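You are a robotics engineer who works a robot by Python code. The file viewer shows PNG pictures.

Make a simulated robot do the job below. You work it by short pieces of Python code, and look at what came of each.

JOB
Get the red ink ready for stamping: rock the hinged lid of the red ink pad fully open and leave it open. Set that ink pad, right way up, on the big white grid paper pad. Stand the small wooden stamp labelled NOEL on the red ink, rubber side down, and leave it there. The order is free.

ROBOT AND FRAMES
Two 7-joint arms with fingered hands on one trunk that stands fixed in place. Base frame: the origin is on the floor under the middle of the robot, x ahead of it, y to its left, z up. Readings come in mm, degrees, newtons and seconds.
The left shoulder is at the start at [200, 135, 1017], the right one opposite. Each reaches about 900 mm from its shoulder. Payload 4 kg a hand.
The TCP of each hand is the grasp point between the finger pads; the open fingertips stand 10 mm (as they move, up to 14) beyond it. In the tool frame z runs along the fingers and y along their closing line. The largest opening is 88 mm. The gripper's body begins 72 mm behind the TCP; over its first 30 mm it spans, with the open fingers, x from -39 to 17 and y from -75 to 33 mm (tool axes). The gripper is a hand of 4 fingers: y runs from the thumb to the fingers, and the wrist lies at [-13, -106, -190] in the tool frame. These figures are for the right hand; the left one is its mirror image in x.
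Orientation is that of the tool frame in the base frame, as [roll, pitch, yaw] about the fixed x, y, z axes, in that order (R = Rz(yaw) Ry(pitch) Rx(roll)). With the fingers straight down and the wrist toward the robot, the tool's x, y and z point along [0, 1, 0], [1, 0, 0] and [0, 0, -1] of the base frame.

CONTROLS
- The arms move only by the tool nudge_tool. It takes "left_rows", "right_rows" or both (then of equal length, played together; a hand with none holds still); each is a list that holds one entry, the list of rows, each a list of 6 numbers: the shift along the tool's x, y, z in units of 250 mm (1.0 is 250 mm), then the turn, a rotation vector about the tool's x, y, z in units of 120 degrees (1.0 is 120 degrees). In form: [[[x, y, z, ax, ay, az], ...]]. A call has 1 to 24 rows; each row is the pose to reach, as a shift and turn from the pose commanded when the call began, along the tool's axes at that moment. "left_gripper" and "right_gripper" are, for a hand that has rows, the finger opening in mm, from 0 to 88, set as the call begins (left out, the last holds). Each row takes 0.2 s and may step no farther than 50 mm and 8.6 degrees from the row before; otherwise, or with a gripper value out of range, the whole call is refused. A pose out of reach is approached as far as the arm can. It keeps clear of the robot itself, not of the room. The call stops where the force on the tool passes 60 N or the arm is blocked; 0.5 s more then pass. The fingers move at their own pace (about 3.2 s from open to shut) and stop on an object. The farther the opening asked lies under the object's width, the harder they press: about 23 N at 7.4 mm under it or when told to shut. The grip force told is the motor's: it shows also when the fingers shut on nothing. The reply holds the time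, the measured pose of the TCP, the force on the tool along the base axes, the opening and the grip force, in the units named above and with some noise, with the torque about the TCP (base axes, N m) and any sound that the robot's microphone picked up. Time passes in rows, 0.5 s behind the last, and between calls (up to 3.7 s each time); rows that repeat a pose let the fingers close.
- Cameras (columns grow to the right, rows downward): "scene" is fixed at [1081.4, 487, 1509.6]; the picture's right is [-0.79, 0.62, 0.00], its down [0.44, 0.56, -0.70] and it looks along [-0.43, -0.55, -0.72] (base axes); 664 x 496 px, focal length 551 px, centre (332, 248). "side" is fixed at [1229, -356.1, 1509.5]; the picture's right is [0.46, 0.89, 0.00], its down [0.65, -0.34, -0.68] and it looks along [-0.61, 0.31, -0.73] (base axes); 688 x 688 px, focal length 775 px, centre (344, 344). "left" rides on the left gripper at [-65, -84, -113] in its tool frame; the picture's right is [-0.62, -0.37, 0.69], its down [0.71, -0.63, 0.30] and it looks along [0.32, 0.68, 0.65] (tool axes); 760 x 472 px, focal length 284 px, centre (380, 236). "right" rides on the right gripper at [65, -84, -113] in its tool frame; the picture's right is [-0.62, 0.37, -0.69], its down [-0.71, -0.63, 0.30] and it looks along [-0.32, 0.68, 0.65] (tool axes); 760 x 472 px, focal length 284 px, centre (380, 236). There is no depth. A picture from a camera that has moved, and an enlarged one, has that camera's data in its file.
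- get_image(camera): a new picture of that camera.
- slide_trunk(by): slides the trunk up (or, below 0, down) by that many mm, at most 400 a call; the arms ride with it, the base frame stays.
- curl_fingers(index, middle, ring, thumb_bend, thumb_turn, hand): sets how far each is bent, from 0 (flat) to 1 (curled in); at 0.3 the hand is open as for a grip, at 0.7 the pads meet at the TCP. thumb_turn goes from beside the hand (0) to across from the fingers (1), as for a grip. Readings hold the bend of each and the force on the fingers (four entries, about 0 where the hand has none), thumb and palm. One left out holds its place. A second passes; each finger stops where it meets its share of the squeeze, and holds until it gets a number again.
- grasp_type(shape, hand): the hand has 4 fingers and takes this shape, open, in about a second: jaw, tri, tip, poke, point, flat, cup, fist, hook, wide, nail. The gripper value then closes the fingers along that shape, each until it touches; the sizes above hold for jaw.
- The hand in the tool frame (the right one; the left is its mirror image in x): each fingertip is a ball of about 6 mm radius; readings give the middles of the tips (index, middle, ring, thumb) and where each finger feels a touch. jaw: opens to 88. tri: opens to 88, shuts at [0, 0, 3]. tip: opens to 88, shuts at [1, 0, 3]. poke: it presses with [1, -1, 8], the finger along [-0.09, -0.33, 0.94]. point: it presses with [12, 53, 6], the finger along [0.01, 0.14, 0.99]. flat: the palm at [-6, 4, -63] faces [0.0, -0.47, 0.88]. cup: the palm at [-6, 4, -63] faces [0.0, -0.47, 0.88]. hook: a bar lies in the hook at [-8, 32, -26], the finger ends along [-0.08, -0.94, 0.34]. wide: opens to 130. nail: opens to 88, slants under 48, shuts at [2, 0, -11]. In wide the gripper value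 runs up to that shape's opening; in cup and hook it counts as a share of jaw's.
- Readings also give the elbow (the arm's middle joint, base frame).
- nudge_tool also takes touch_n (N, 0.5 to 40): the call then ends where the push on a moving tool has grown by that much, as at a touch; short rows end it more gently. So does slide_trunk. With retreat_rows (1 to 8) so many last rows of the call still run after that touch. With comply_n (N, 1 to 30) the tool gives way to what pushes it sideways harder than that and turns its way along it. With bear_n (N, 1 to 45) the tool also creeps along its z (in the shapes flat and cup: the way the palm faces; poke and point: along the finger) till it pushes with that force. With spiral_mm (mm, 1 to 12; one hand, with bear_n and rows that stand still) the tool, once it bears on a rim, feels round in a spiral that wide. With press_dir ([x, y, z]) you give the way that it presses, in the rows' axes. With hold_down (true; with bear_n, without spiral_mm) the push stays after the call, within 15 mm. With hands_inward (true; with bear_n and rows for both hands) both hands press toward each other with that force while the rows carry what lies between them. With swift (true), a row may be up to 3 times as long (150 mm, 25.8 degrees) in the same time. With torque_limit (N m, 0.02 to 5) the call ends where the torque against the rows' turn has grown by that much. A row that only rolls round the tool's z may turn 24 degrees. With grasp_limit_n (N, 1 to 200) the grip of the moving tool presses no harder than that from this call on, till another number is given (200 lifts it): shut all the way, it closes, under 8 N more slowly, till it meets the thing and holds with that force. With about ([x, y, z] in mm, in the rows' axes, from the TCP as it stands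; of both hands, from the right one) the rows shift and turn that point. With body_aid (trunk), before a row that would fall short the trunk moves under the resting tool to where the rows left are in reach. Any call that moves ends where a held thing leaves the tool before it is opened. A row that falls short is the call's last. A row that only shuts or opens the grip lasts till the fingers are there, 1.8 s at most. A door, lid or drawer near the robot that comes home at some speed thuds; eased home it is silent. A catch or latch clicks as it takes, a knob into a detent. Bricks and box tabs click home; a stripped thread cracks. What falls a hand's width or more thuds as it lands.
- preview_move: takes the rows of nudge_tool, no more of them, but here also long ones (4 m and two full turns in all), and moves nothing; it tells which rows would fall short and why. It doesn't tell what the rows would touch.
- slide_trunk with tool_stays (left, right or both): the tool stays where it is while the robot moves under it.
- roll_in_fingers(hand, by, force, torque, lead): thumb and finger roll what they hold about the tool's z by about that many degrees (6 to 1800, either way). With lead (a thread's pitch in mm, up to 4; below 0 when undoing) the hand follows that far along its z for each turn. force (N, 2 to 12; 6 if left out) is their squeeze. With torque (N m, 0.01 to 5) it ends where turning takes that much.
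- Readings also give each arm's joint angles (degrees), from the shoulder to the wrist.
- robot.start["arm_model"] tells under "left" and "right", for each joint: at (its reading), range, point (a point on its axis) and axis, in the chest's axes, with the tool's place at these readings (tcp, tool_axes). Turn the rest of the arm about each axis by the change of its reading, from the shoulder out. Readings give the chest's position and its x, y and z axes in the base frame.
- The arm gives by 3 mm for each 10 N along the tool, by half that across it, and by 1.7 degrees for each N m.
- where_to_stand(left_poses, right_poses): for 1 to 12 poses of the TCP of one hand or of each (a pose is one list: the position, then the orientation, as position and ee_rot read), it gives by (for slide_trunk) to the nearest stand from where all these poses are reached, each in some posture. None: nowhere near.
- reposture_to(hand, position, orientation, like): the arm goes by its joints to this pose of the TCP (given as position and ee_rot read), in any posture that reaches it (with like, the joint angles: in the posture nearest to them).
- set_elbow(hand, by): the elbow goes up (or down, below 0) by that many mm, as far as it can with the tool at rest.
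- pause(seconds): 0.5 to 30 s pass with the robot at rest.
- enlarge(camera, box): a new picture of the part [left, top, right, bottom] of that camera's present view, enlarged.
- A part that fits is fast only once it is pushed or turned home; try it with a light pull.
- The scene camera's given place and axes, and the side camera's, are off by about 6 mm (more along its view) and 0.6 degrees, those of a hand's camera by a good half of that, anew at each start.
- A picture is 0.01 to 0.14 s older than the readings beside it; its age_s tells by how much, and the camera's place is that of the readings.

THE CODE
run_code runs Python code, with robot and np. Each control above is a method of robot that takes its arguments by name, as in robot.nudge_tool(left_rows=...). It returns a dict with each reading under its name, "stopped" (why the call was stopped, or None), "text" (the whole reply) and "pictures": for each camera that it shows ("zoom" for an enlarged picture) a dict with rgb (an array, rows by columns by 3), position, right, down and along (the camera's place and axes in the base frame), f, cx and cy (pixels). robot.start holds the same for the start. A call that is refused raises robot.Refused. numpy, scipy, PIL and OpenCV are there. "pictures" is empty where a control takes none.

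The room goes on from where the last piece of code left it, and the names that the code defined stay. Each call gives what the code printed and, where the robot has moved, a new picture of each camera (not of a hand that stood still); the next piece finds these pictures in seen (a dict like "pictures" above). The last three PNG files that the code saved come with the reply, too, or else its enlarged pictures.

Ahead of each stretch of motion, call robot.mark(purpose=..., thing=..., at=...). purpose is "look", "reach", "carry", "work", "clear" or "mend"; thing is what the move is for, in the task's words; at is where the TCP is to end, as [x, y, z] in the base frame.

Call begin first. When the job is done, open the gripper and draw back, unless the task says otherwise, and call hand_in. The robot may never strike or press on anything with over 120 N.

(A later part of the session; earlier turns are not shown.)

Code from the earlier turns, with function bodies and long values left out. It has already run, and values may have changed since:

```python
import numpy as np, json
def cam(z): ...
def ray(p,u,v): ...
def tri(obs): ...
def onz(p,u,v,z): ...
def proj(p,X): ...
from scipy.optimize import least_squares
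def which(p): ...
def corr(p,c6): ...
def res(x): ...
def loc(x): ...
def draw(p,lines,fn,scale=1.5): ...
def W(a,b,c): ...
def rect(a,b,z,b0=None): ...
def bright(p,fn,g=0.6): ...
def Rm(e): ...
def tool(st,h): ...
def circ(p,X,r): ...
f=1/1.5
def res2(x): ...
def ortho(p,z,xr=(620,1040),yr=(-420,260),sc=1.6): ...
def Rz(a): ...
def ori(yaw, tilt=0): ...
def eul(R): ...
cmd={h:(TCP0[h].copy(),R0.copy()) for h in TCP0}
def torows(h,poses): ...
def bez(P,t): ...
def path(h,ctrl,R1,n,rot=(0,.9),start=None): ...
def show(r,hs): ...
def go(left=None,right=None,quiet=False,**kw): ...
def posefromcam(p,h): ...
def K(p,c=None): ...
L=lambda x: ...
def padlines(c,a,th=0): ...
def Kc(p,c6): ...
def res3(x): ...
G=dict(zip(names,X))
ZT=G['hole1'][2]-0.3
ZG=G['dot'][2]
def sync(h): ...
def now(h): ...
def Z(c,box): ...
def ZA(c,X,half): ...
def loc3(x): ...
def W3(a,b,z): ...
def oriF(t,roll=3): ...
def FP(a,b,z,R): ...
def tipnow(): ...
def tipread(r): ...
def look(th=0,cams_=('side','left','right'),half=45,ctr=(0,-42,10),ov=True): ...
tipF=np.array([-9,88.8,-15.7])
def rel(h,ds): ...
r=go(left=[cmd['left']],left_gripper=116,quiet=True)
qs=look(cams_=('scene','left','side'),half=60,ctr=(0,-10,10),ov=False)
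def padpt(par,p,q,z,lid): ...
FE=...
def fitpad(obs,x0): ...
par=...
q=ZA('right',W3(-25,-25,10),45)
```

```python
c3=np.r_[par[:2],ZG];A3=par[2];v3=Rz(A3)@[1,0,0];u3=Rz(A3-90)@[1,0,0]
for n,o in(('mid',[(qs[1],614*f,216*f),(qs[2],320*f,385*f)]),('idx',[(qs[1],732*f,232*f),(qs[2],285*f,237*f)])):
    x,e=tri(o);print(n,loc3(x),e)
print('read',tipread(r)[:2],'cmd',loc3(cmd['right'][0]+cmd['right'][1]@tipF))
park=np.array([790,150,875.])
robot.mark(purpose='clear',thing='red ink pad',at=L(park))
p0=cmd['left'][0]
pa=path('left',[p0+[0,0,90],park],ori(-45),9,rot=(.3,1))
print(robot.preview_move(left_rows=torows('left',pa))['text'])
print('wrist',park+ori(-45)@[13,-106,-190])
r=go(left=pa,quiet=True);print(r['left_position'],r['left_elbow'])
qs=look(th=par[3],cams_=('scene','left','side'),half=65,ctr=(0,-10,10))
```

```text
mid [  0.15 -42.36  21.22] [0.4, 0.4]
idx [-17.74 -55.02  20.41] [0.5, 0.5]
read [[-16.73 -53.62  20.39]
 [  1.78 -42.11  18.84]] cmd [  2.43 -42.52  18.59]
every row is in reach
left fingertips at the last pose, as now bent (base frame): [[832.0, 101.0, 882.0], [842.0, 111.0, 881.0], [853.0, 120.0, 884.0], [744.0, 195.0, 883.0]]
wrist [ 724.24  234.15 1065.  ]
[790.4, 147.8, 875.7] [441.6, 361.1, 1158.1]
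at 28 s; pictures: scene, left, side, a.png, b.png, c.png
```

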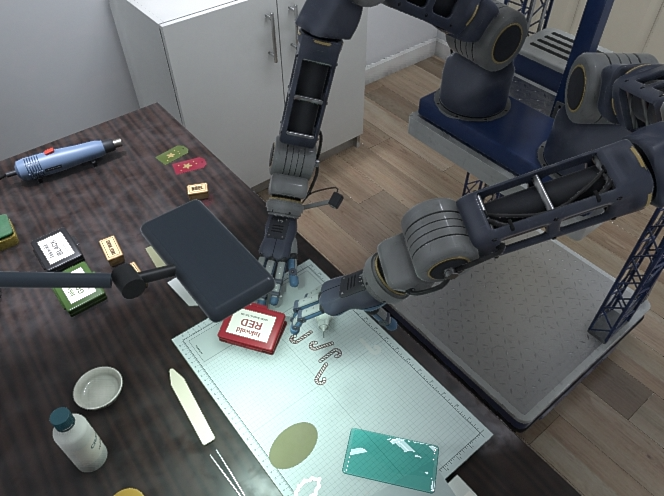

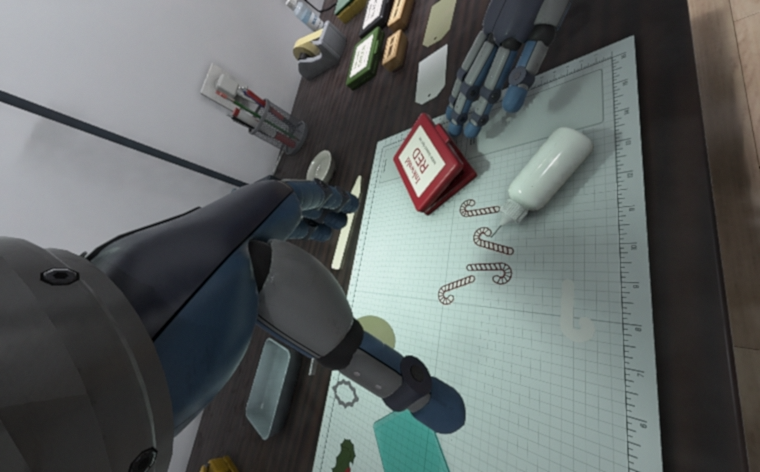

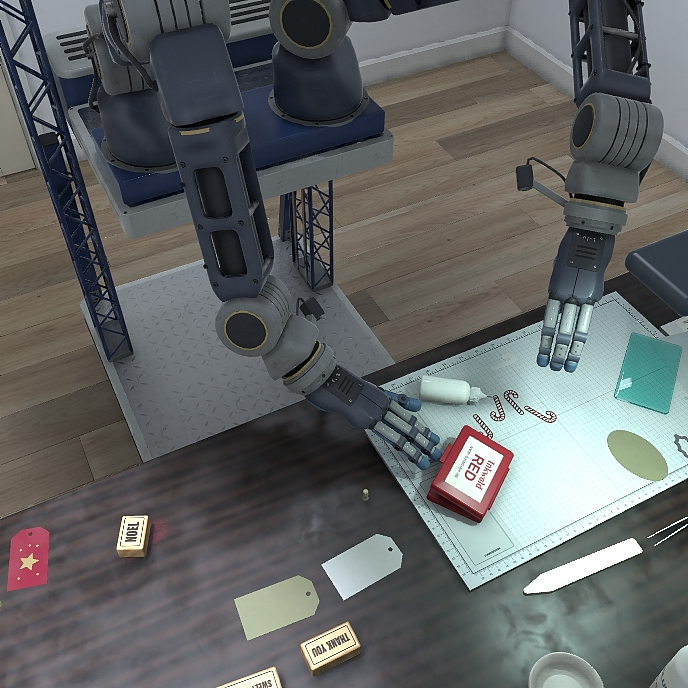

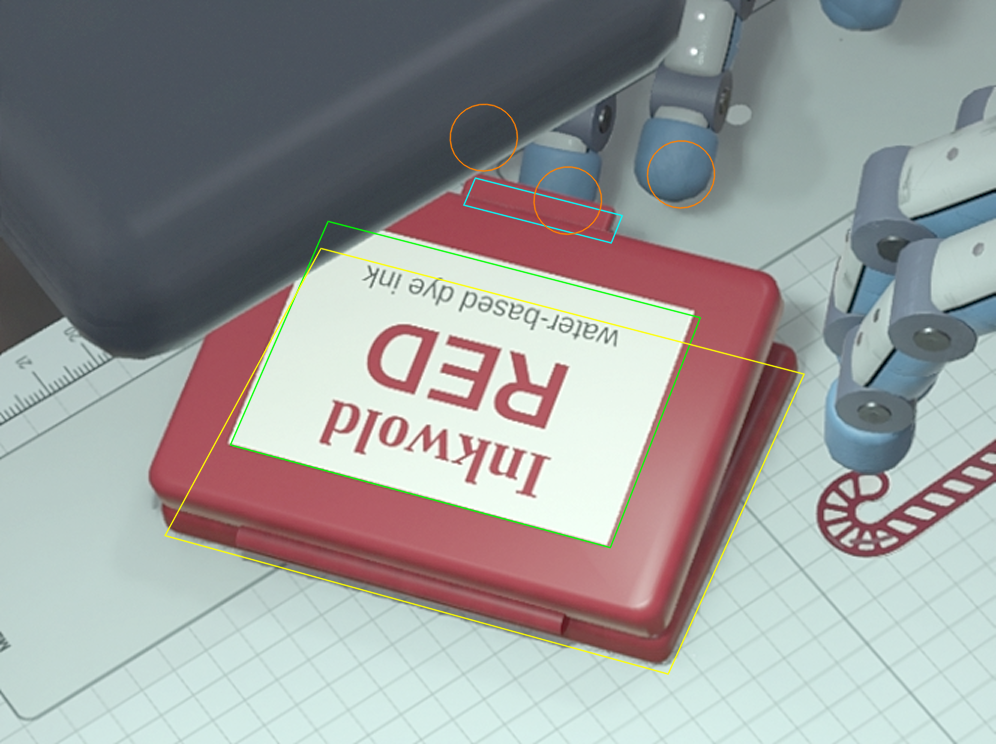

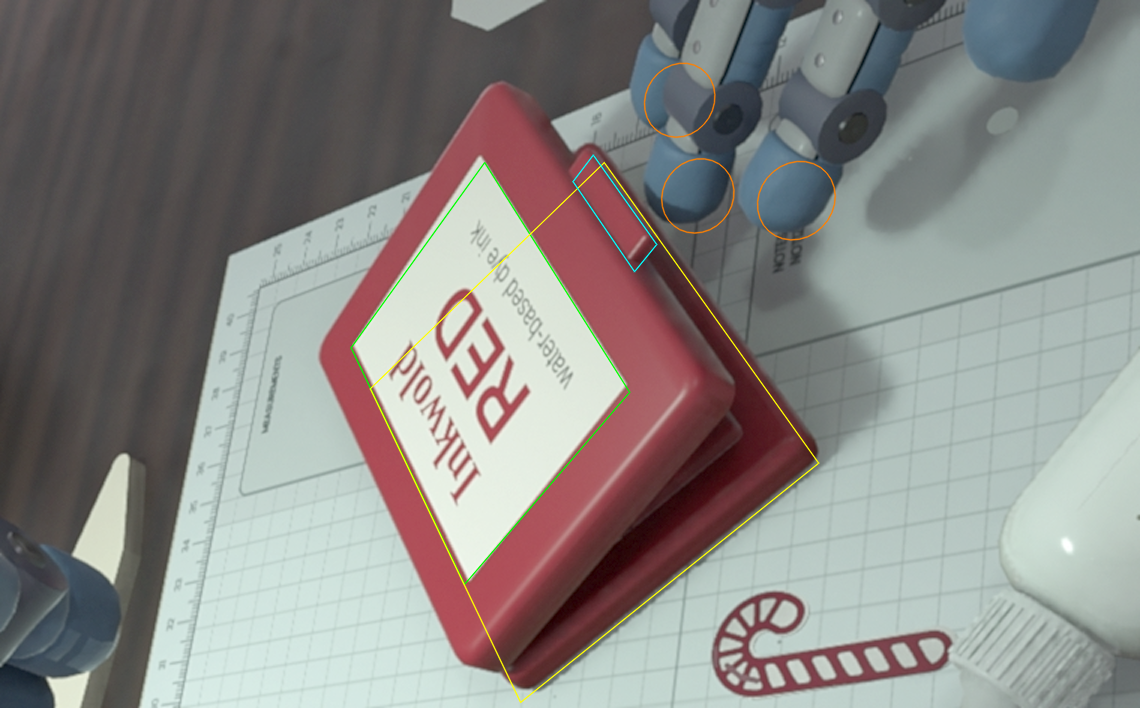

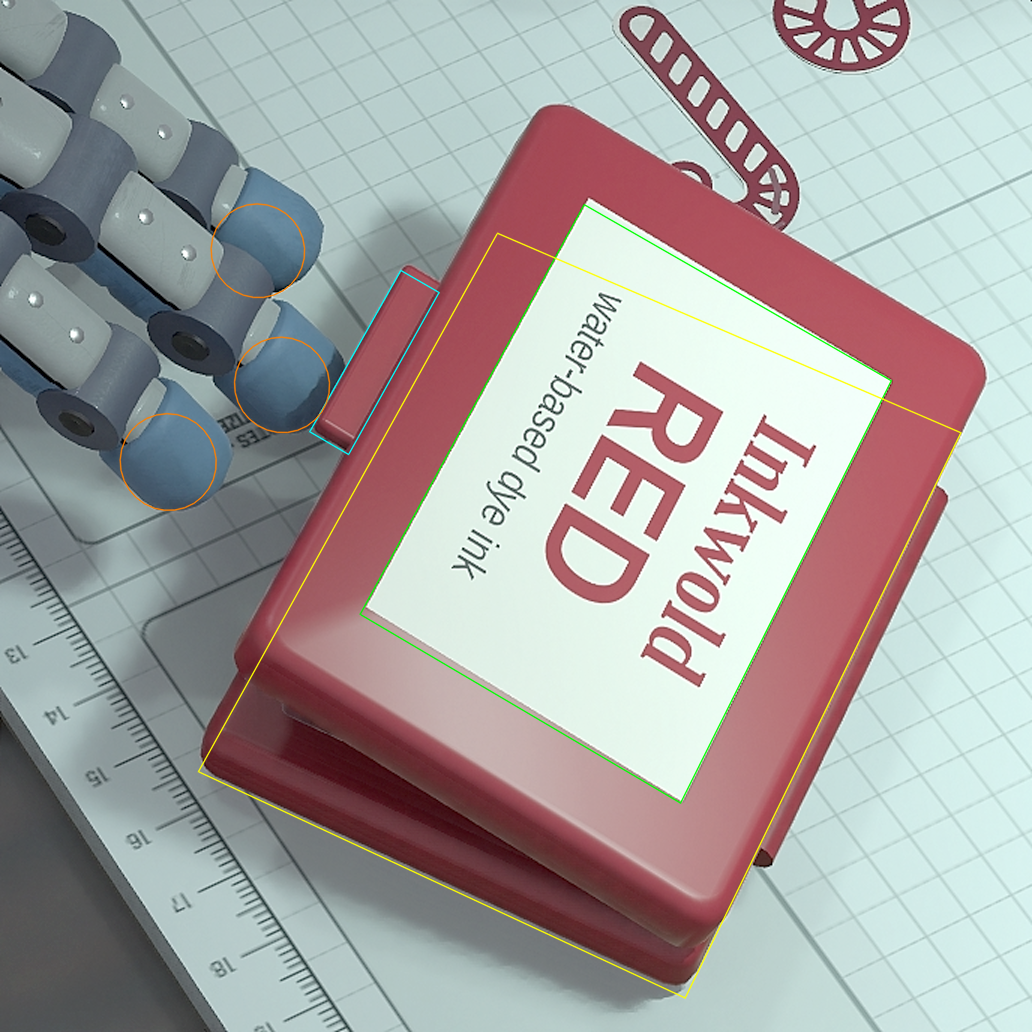

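```python
RFc=cmd['right'][1]
cmd['right']=FP(0.5,-42.4,21.2,RFc)
def arc(th,rad=66,cv=31.5,cz=4.1): return (cv-rad*np.cos(np.radians(th)),cz+rad*np.sin(np.radians(th)))
pp=[(-40.5,18.3),(-36.5,16.7),(-33.3,16.8)]+[arc(t) for t in(14,18,23,29,35,40,44)]
pa=[FP(0.5,b,z,RFc) for b,z in pp]
robot.mark(purpose='work',thing='hinged lid of the red ink pad',at=L(pa[-1][0]))
r=go(right=pa,quiet=True)
print(r['right_ft_force'],r['right_finger forces'],r.get('right_touch'));print(tipnow(),tipread(r)[1],pp[-1])
print([l for l in r['text'].split('\n') if not l.startswith(('left','right'))])
qs=look(th=44,cams_=('scene','left','side'),half=70,ctr=(0,0,20))
```

```text
[0.1, -0.1, 0.3] [0.0, 0.1, 0.0, 0.1, 0.0, 0.1] None
[ -1.12 -15.92  48.13] [  1.06 -14.14  47.91] (np.float64(-15.97642682235098), np.float64(49.94745245029382))
['clock: 29.9', 'trunk travel left (down, up): [-472.0, 298.0]', 'chest position: [201.5, 0.0, 1016.6]', 'chest axes: [[1.0, 0.0, -0.0018], [0.0, 1.0, -0.0002], [0.0018, 0.0002, 1.0]]']
at 30 s; pictures: scene, right, side, a.png, b.png, c.png
```

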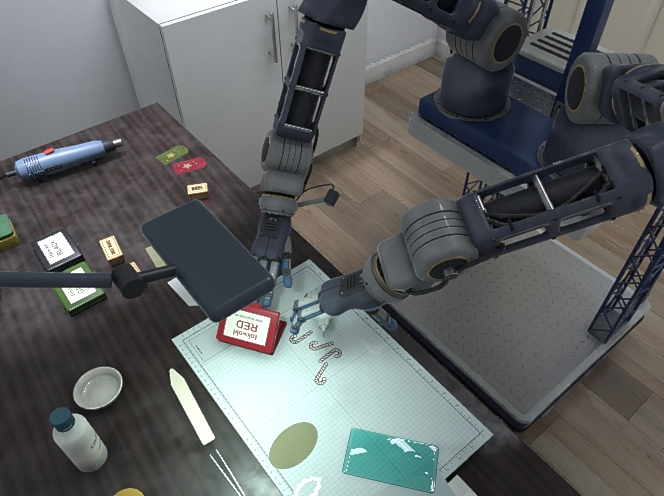

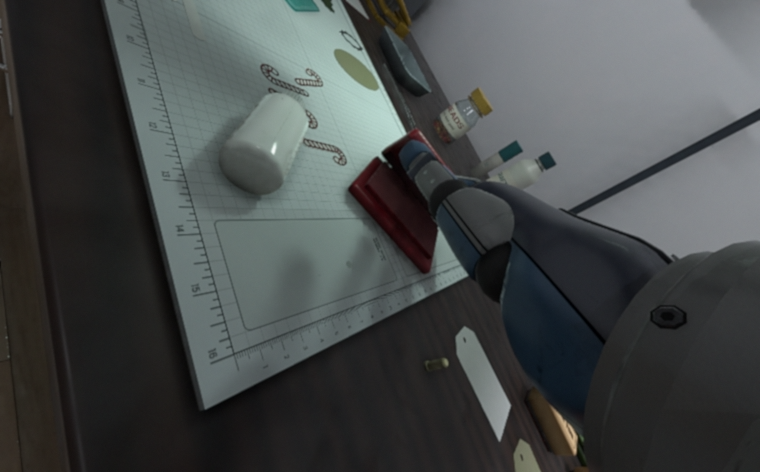

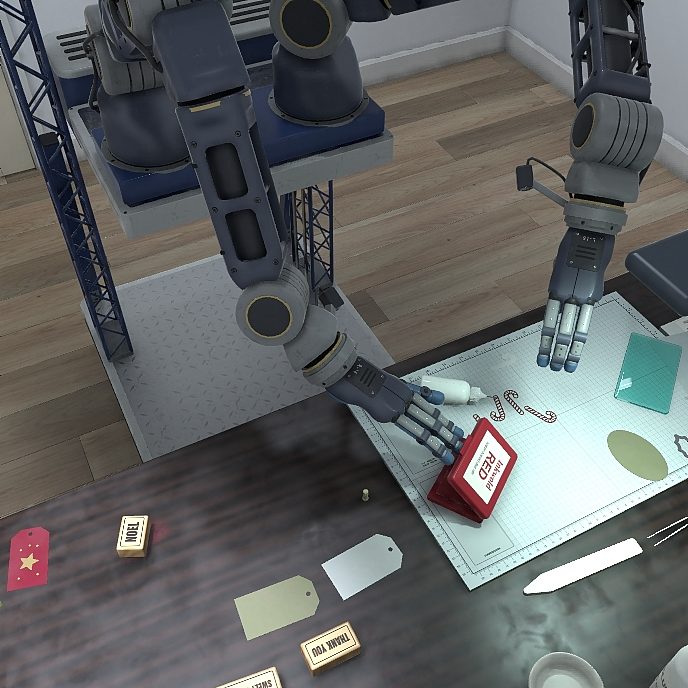

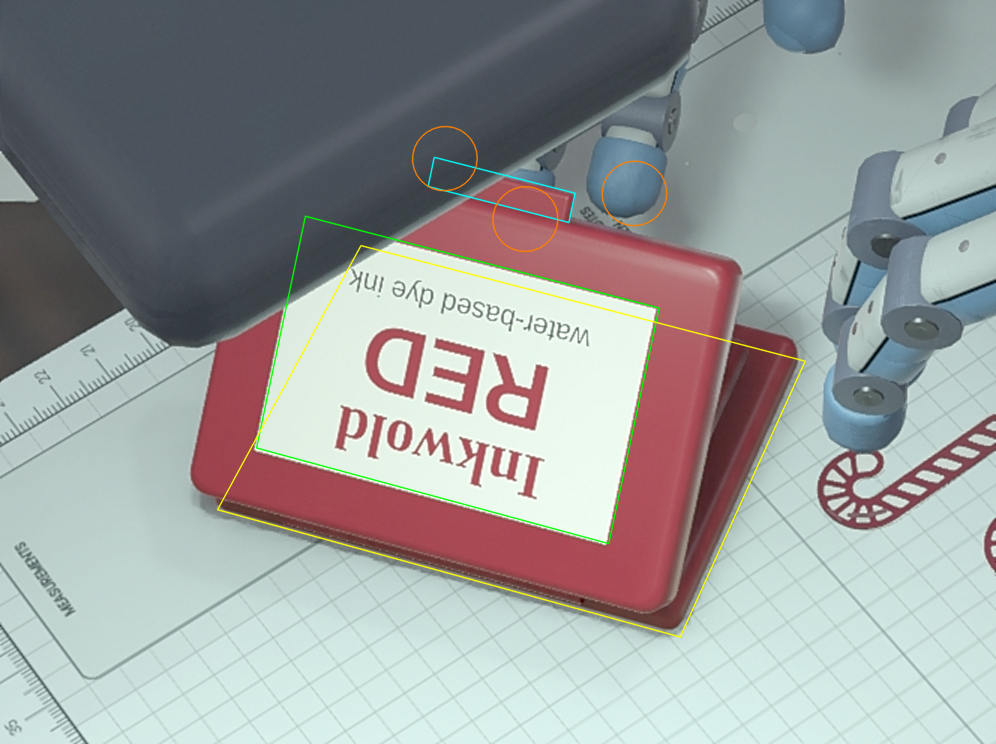

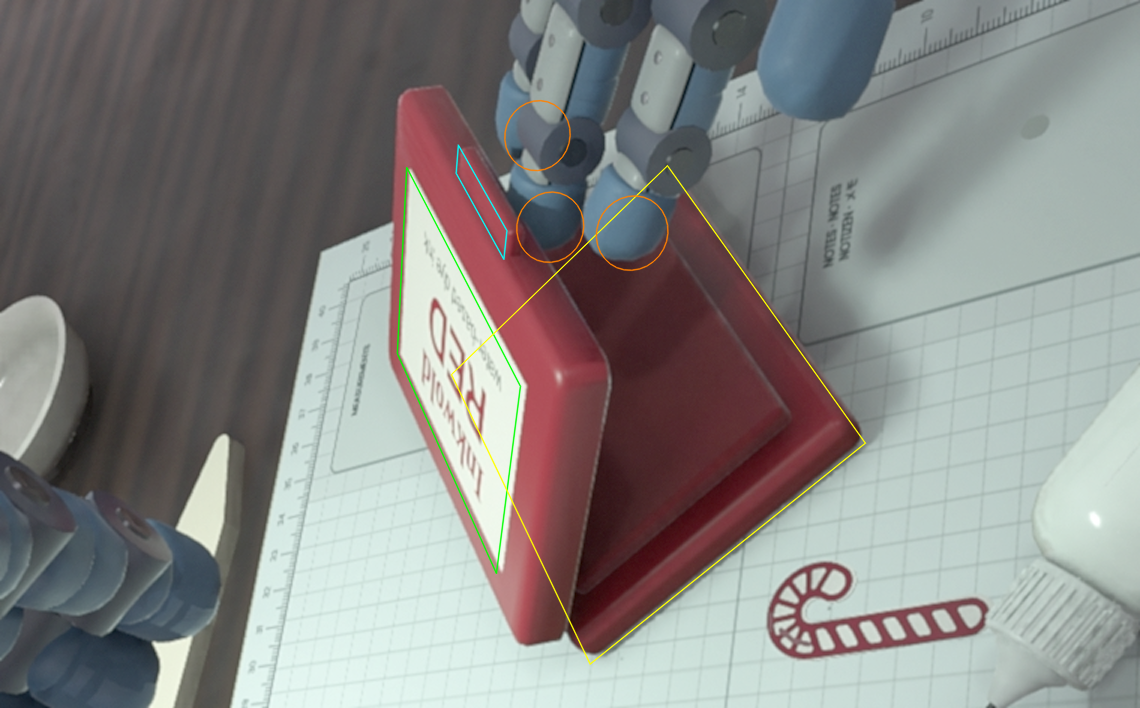

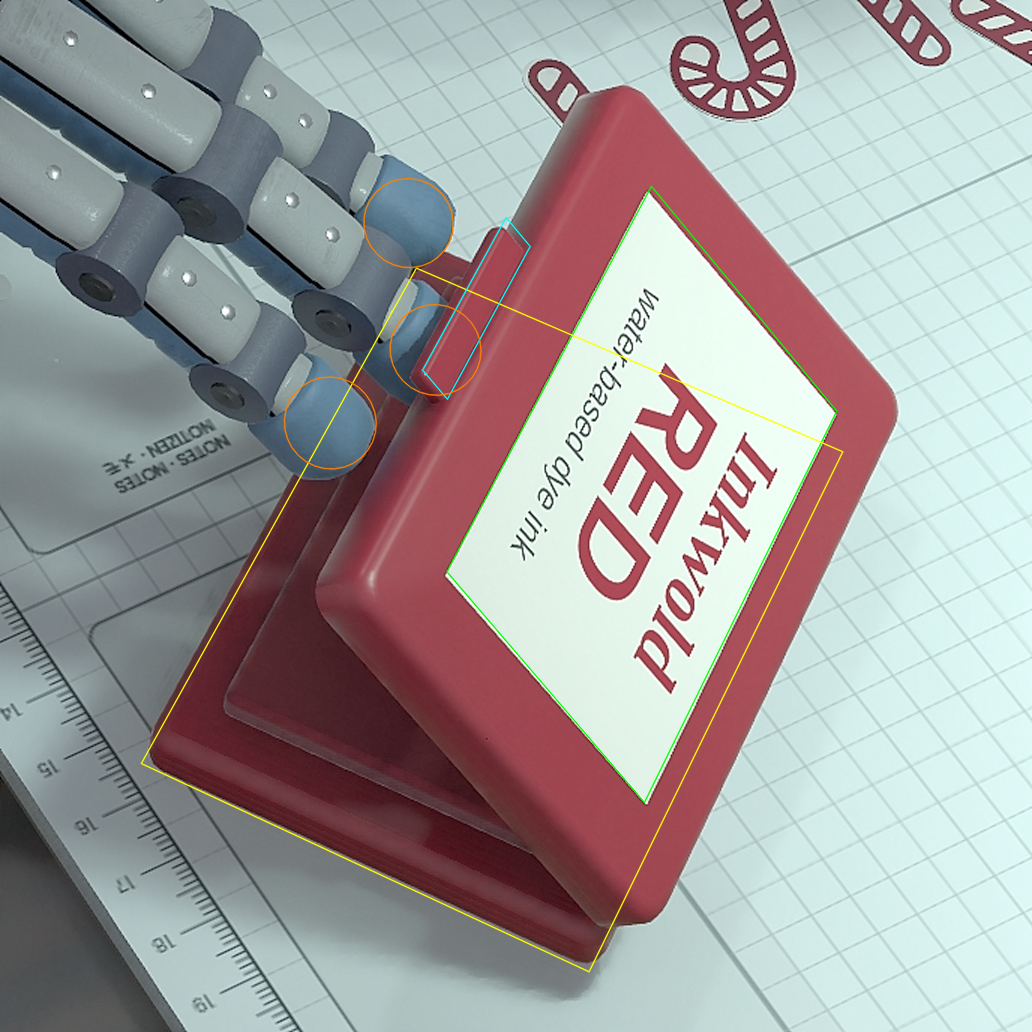

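```python
pp=[arc(t,rd) for t,rd in((48,66),(55,66),(63,66),(71,65.5),(79,64.7),(87,63.8),(95,63),(102,62.5),(108,62),(112,62))]
pa=[FP(0.5,b,z,RFc) for b,z in pp]
robot.mark(purpose='work',thing='hinged lid of the red ink pad',at=L(pa[-1][0]))
r=go(right=pa,quiet=True)
print(r['right_ft_force'],r['right_finger forces'],r.get('right_touch'));print(tipnow(),tipread(r)[1],pp[-1])
print([l for l in r['text'].split('\n') if not l.startswith(('left','right'))])
qs=look(th=110,cams_=('right','left','side'),half=75,ctr=(0,20,25))
```

```text
[0.2, 0.3, -0.3] [0.0, 0.1, 0.0, 0.0, 0.0, 0.0] None
[ 0.52 52.72 58.85] [ 2.48 55.56 58.2 ] (np.float64(54.72560879178655), np.float64(61.58539898314082))
['clock: 32.2', 'trunk travel left (down, up): [-472.0, 298.0]', 'chest position: [201.6, 0.0, 1016.6]', 'chest axes: [[1.0, 0.0, -0.0019], [0.0, 1.0, -0.0003], [0.0019, 0.0003, 1.0]]']
at 32 s; pictures: scene, right, side, a.png, b.png, c.png
```

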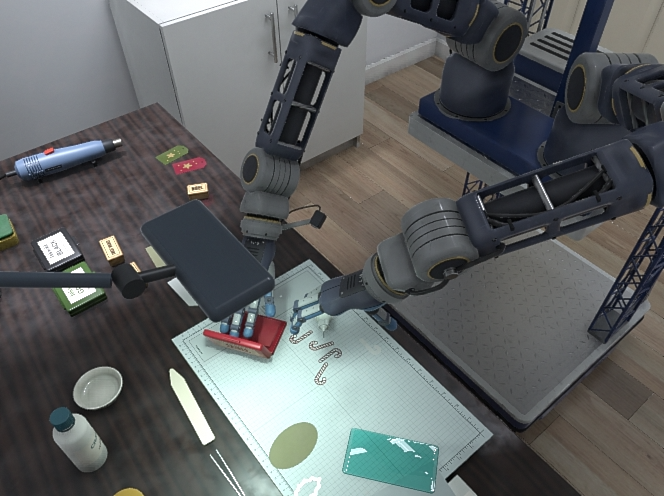

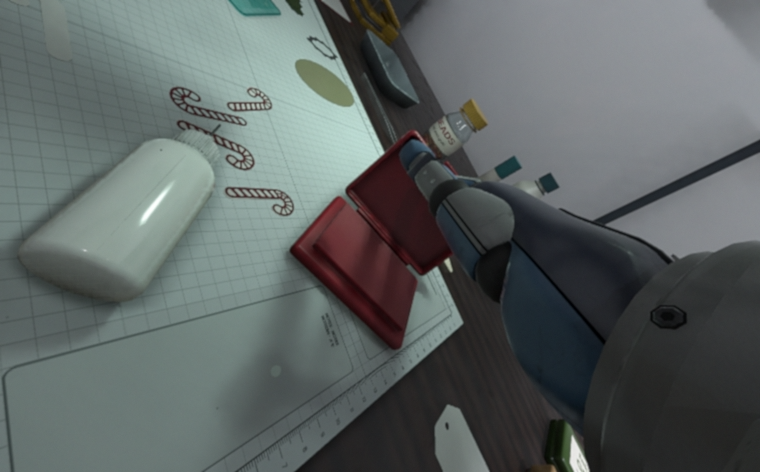

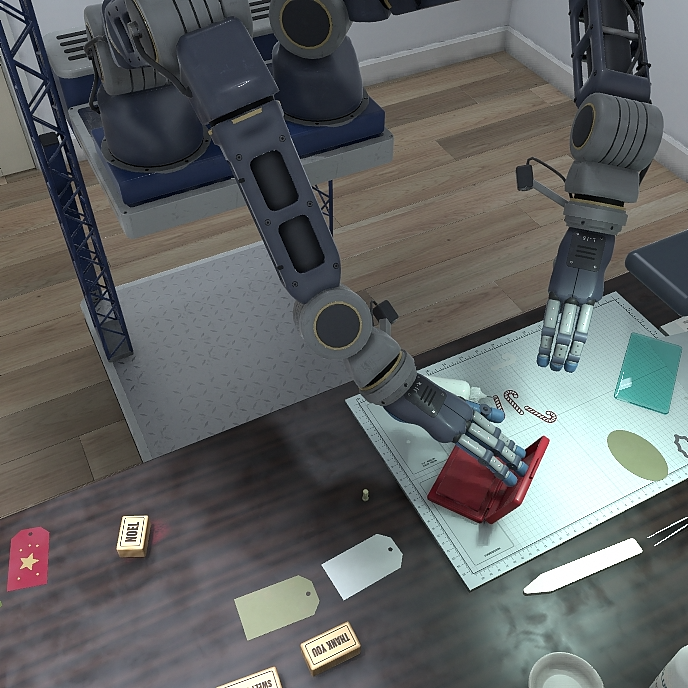

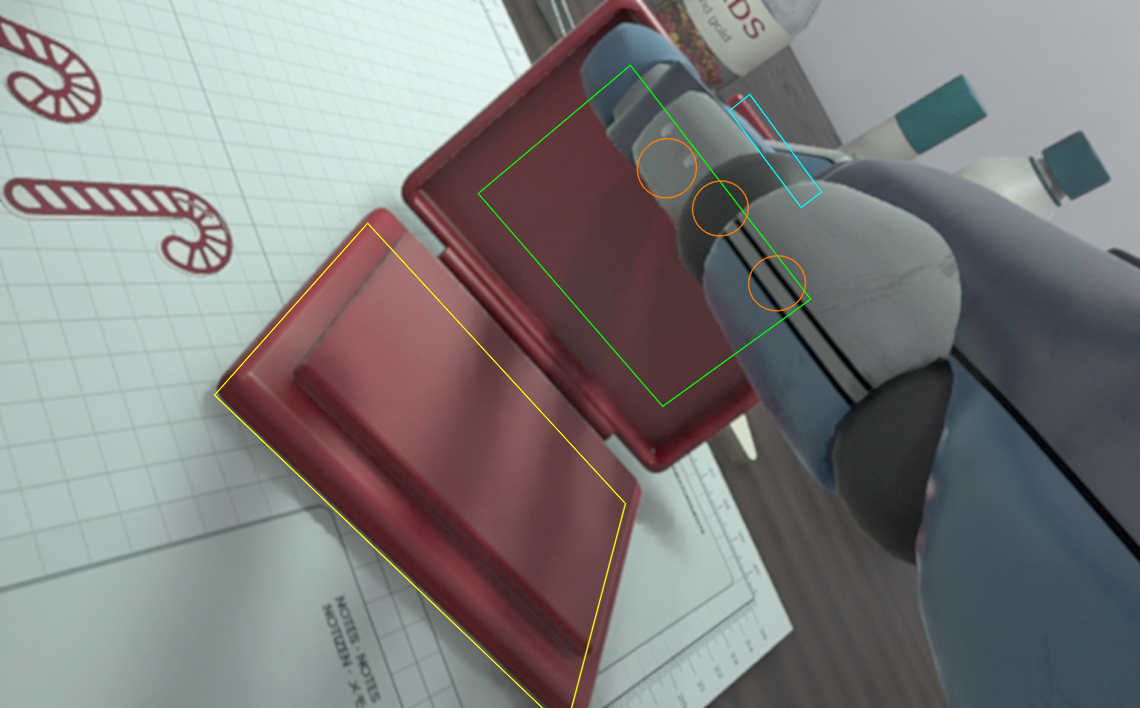

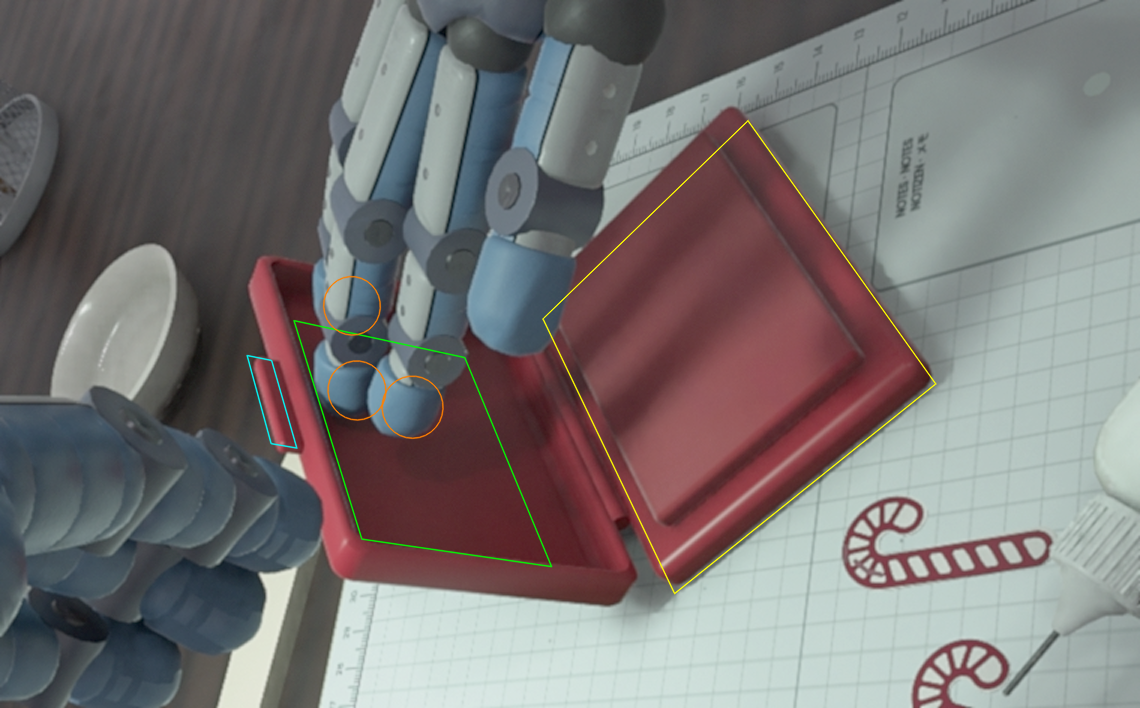

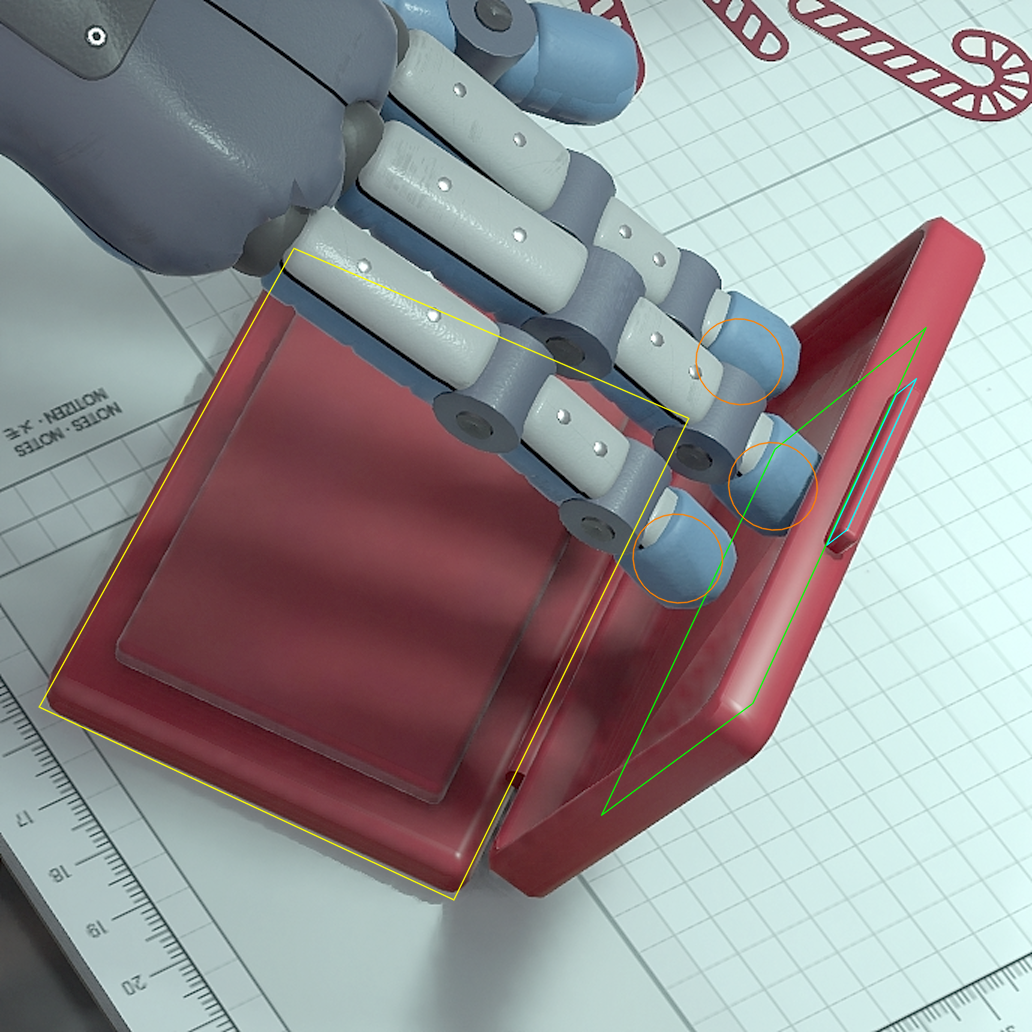

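```python
pp=[arc(t,56,34.5,9.3) for t in (115,122,130,137,142)]
pa=[FP(0.5,b,z,RFc) for b,z in pp]
robot.mark(purpose='work',thing='hinged lid of the red ink pad',at=L(pa[-1][0]))
r=go(right=pa,quiet=True)
print(r['right_ft_force'],r['right_finger forces'],r.get('right_touch'));print(tipnow(),tipread(r)[1],pp[-1])
print([l for l in r['text'].split('\n') if not l.startswith(('left','right'))])
qs=look(th=140,cams_=('right','left','side'),half=85,ctr=(0,30,20))
```

```text
[-0.6, 0.5, 0.1] [0.1, 0.1, 0.0, 0.0, 0.1, 0.0] None
[ 0.2  78.64 39.31] [ 2.58 79.47 39.95] (np.float64(78.62860220197643), np.float64(43.77704261823688))
['clock: 33.6', 'trunk travel left (down, up): [-472.0, 298.0]', 'chest position: [201.6, 0.1, 1016.6]', 'chest axes: [[1.0, 0.0, -0.0019], [0.0, 1.0, -0.0003], [0.0019, 0.0003, 1.0]]']
at 34 s; pictures: scene, right, side, a.png, b.png, c.png
```

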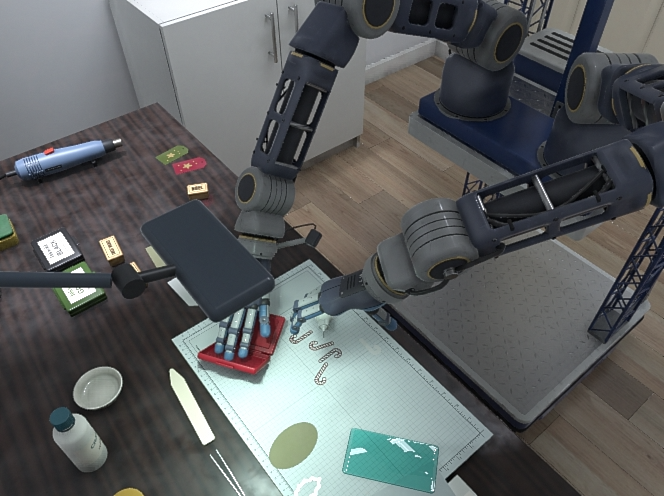

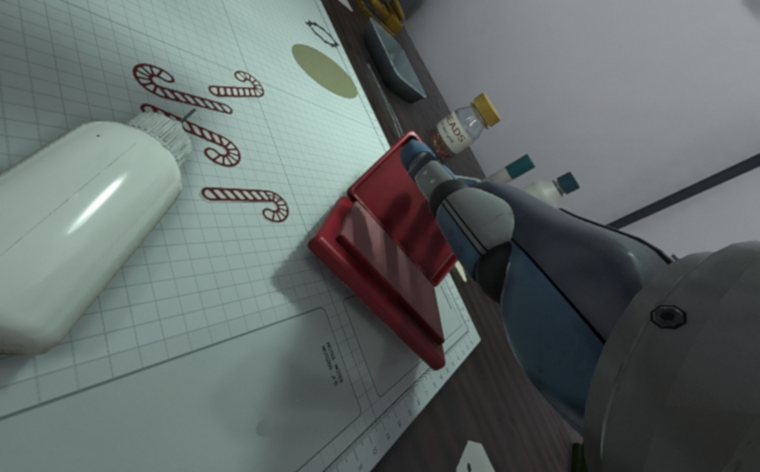

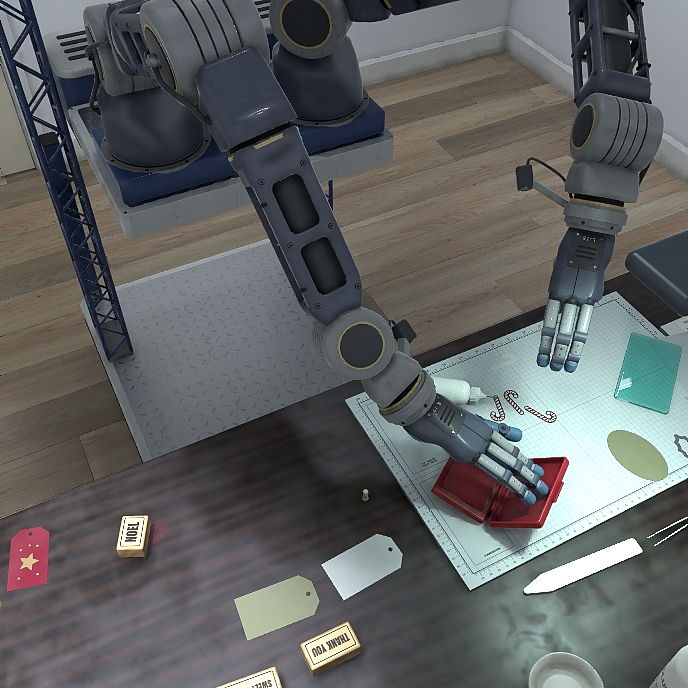

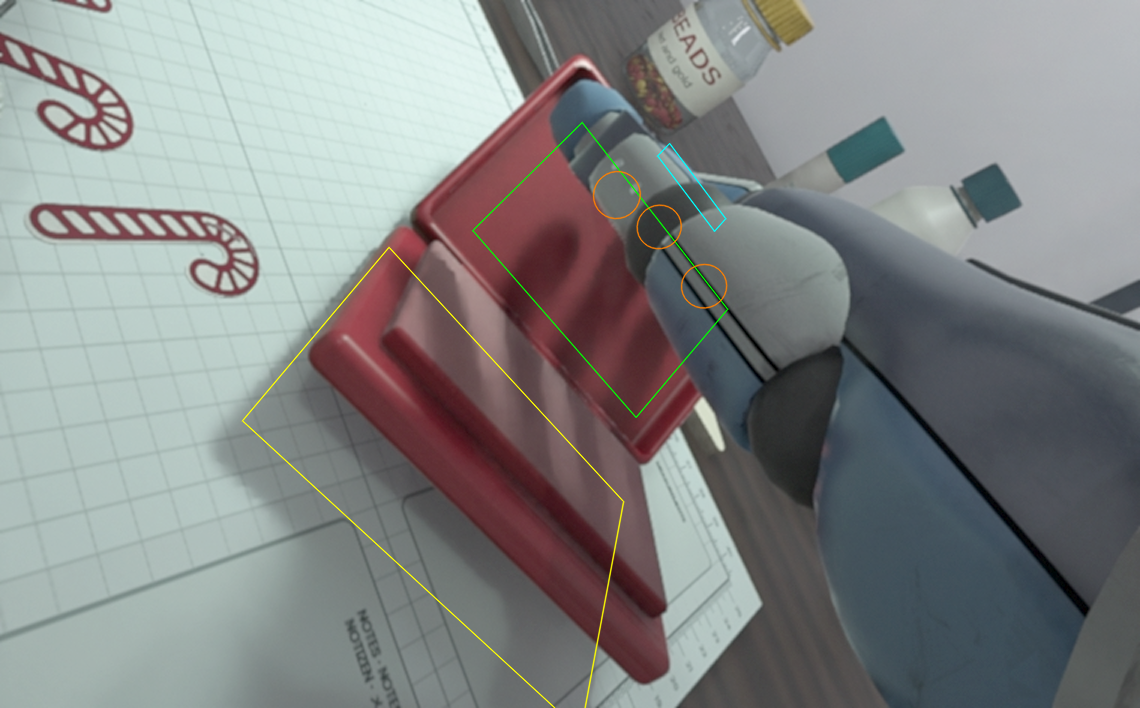

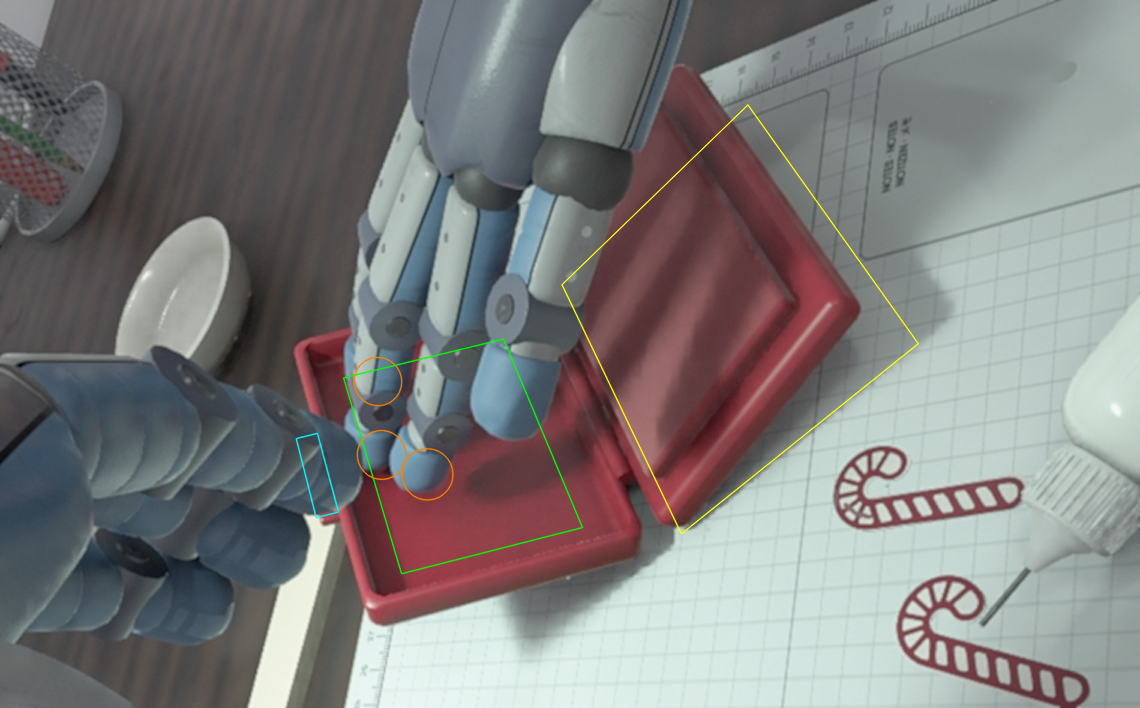

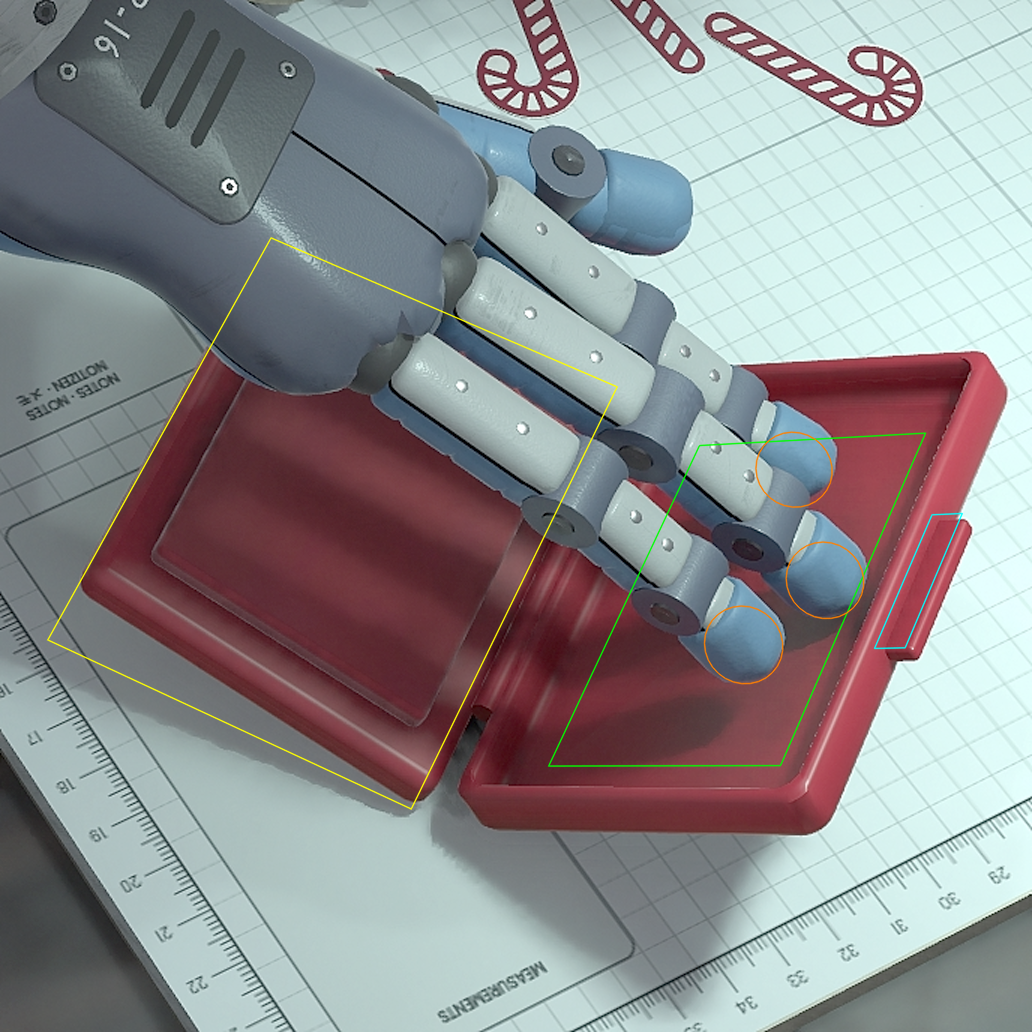

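```python
qR,qL,qS=qs
T=lambda *o:tri([(q,a*f,b*f) for q,a,b in o])
a,e=T((qR,385,337),(qL,793,300));print('felt front -u',loc3(a),e)
b,e=T((qR,437,241),(qL,657,477));print('felt back -u',loc3(b),e)
d=loc3(a)-loc3(b);ph=np.degrees(np.arctan2(d[2],-d[1]));print('base tilt',ph,np.linalg.norm(d))
a,e=T((qR,580,60),(qL,374,600),(qS,975,357));print('lid rim front -u',loc3(a),e)
b,e=T((qR,420,216),(qL,636,530));print('lid rim back -u',loc3(b),e)
d=loc3(a)-loc3(b);th=np.degrees(np.arctan2(d[2],-d[1]));print('lid',th,th-ph,np.linalg.norm(d))
```

```text
felt front -u [-41.86 -21.9   27.91] [0.8, 0.8]
felt back -u [-42.35  25.88  15.52] [0.4, 0.4]
base tilt 14.546492854797254 49.361598654529196
lid rim front -u [-46.77  86.06  47.92] [1.2, 1.1, 0.6]
lid rim back -u [-47.13  37.32  10.15] [0.7, 0.7]
lid 142.2246489378634 127.67815608306616 61.65481686913416
at 34 s; pictures: none, as the robot has not moved
```

```python
from scipy.ndimage import map_coordinates
def edge(q,a,b,w=6):
    im=np.array(q['rgb']).astype(float);ch=im[...,1]
    a=np.array(a)*f;b=np.array(b)*f;d=(b-a)/np.linalg.norm(b-a);n=np.array([-d[1],d[0]]);P=[]
    ss=np.arange(-w,w+.01,.25)
    for t in np.linspace(0,1,60):
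        c=a+(b-a)*t;xy=c+np.outer(ss,n);pr_=map_coordinates(ch,[xy[:,1]-.5,xy[:,0]-.5],order=3)
        g_=np.abs(np.gradient(pr_))**4;P.append(c+n*(g_@ss)/g_.sum())
    P=np.array(P);m=P.mean(0);U_,S_,V_=np.linalg.svd(P-m);d=V_[0]
    N=np.cross(ray(q,*(m-50*d))[1],ray(q,*(m+50*d))[1]);N/=np.linalg.norm(N)
    D=np.cross(N,u3);ang=np.degrees(np.arctan2(D[2],-D@v3))
    return (ang+10)%180-10,S_[1]/np.sqrt(60),N
E={}
for n,q,a,b in(('lid L',qL,(400,619),(615,561)),('base L',qL,(705,504),(845,336)),('lid S',qS,(510,829),(795,833)),('base S',qS,(105,610),(400,793)),('lid R',qR,(430,192),(560,67)),('base R',qR,(320,327),(390,237))):
    E[n]=edge(q,a,b);print(n,E[n][:2])
for k in('lid','base'):
    D=np.linalg.svd(np.array([E[k+' '+c][2] for c in'LSR']))[2][-1];print(k,np.degrees(np.arctan2(D[2],-D@v3))%180,D@u3)
q=ZA('left',W3(-42,34,10),18);bright(q,'a.png',.6)
q=ZA('side',W3(42,34,10),25);bright(q,'b.png',.6)
q=ZA('scene',W3(-20,34,20),55);bright(q,'c.png',.6)
```

```text
lid L (np.float64(142.08975809218487), np.float64(0.19993275418411016))
base L (np.float64(17.89585691965858), np.float64(1.2977071728904988))
lid S (np.float64(140.41457421801584), np.float64(0.275419398765872))
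base S (np.float64(15.339974131609381), np.float64(0.07270054439364934))
lid R (np.float64(120.76562883153667), np.float64(1.0006823433110115))
base R (np.float64(11.544245350893704), np.float64(1.5118308428234388))
lid 141.09521229099212 -0.005546461282689328
base 16.707139490758582 0.001869761940725522
at 34 s; pictures: a.png, b.png, c.png
```

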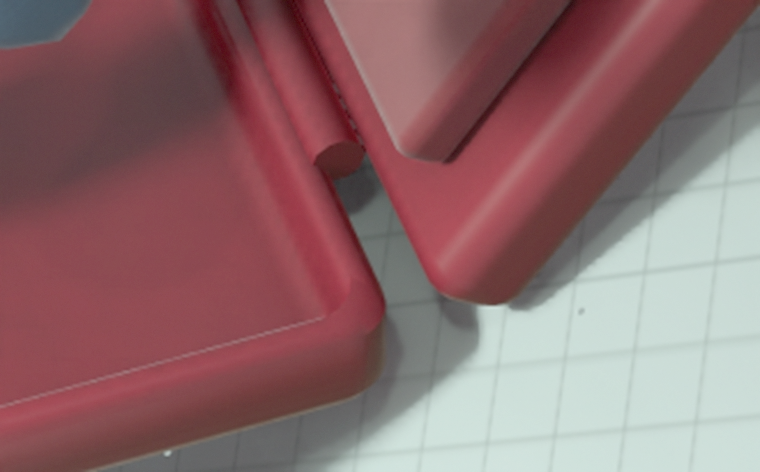

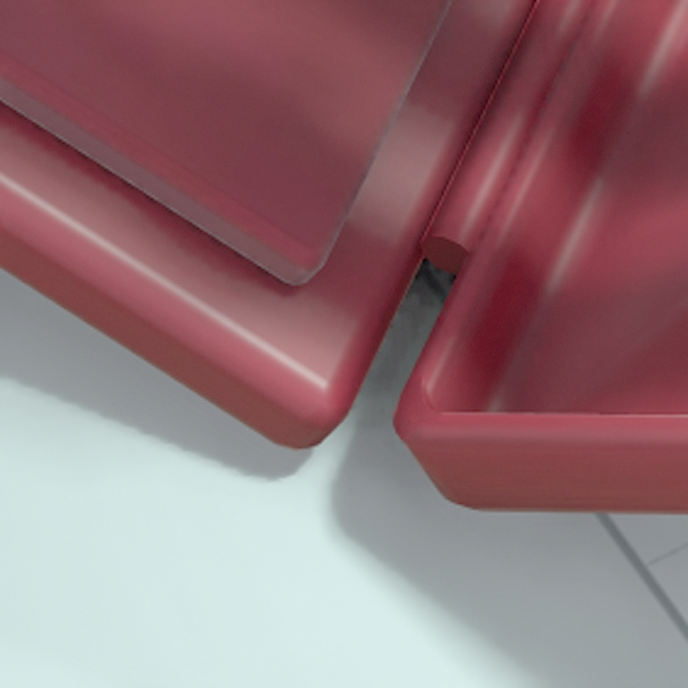

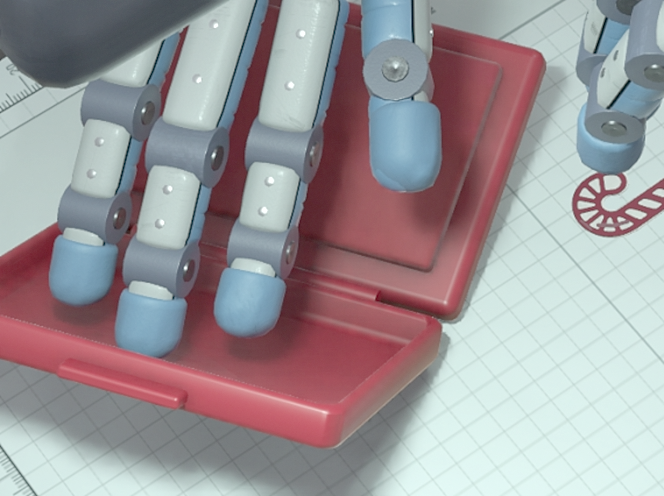

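```python
pp=[arc(t,56,34.5,9.3) for t in (139,135,131,127.5,124,120)]+[(52,64),(36,72),(20,79),(10,83)]
pa=[FP(0.5+du,b,z,RFc) for (b,z),du in zip(pp,[0]*6+[0,3,9,14])]
robot.mark(purpose='clear',thing='hinged lid of the red ink pad',at=L(pa[-1][0]))
r=go(right=pa,quiet=True)
print(r['right_joint angles'],r['right_finger forces']);print(tipnow(),tipread(r)[1],pp[-1])
print([l for l in r['text'].split('\n') if not l.startswith(('left','right'))])
qs=look(th=125,cams_=('scene','left','side'),half=85,ctr=(0,25,20))
sc=sum(G[n] for n in('stampTL','stampTR','stampBR','stampBL'))/4
d=G['stampTL']-G['stampTR']+G['stampBL']-G['stampBR'];sa=np.degrees(np.arctan2(d[1],d[0]));print(sc,sa)
RS=ori(sa+90);gs=np.r_[sc[:2],ZT+17]-RS@[-7,0,0]
pa2=path('right',[cmd['right'][0]+[-20,-80,50],gs+[0,0,130],gs],RS,14,rot=(0,.75))
print(robot.preview_move(right_rows=torows('right',pa2))['text'])
```

```text
[7.1, 49.4, 8.7, 97.8, 100.7, 23.3, -131.9] [0.0, 0.0, 0.0, 0.0, 0.0, 0.0]
[14.26  7.94 83.23] [15.96  9.33 81.61] (10, 83)
['clock: 36.0', 'trunk travel left (down, up): [-472.0, 298.0]', 'chest position: [201.5, 0.0, 1016.6]', 'chest axes: [[1.0, 0.0001, -0.0018], [-0.0001, 1.0, -0.0002], [0.0018, 0.0002, 1.0]]']
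[ 760.81 -358.14  775.99] -25.599297401102127
every row is in reach
right fingertips at the last pose, as now bent (base frame): [[782.0, -280.0, 785.0], [802.0, -279.0, 783.0], [815.0, -293.0, 787.0], [745.0, -298.0, 806.0]]
at 36 s; pictures: scene, right, side, a.png, b.png, c.png
```

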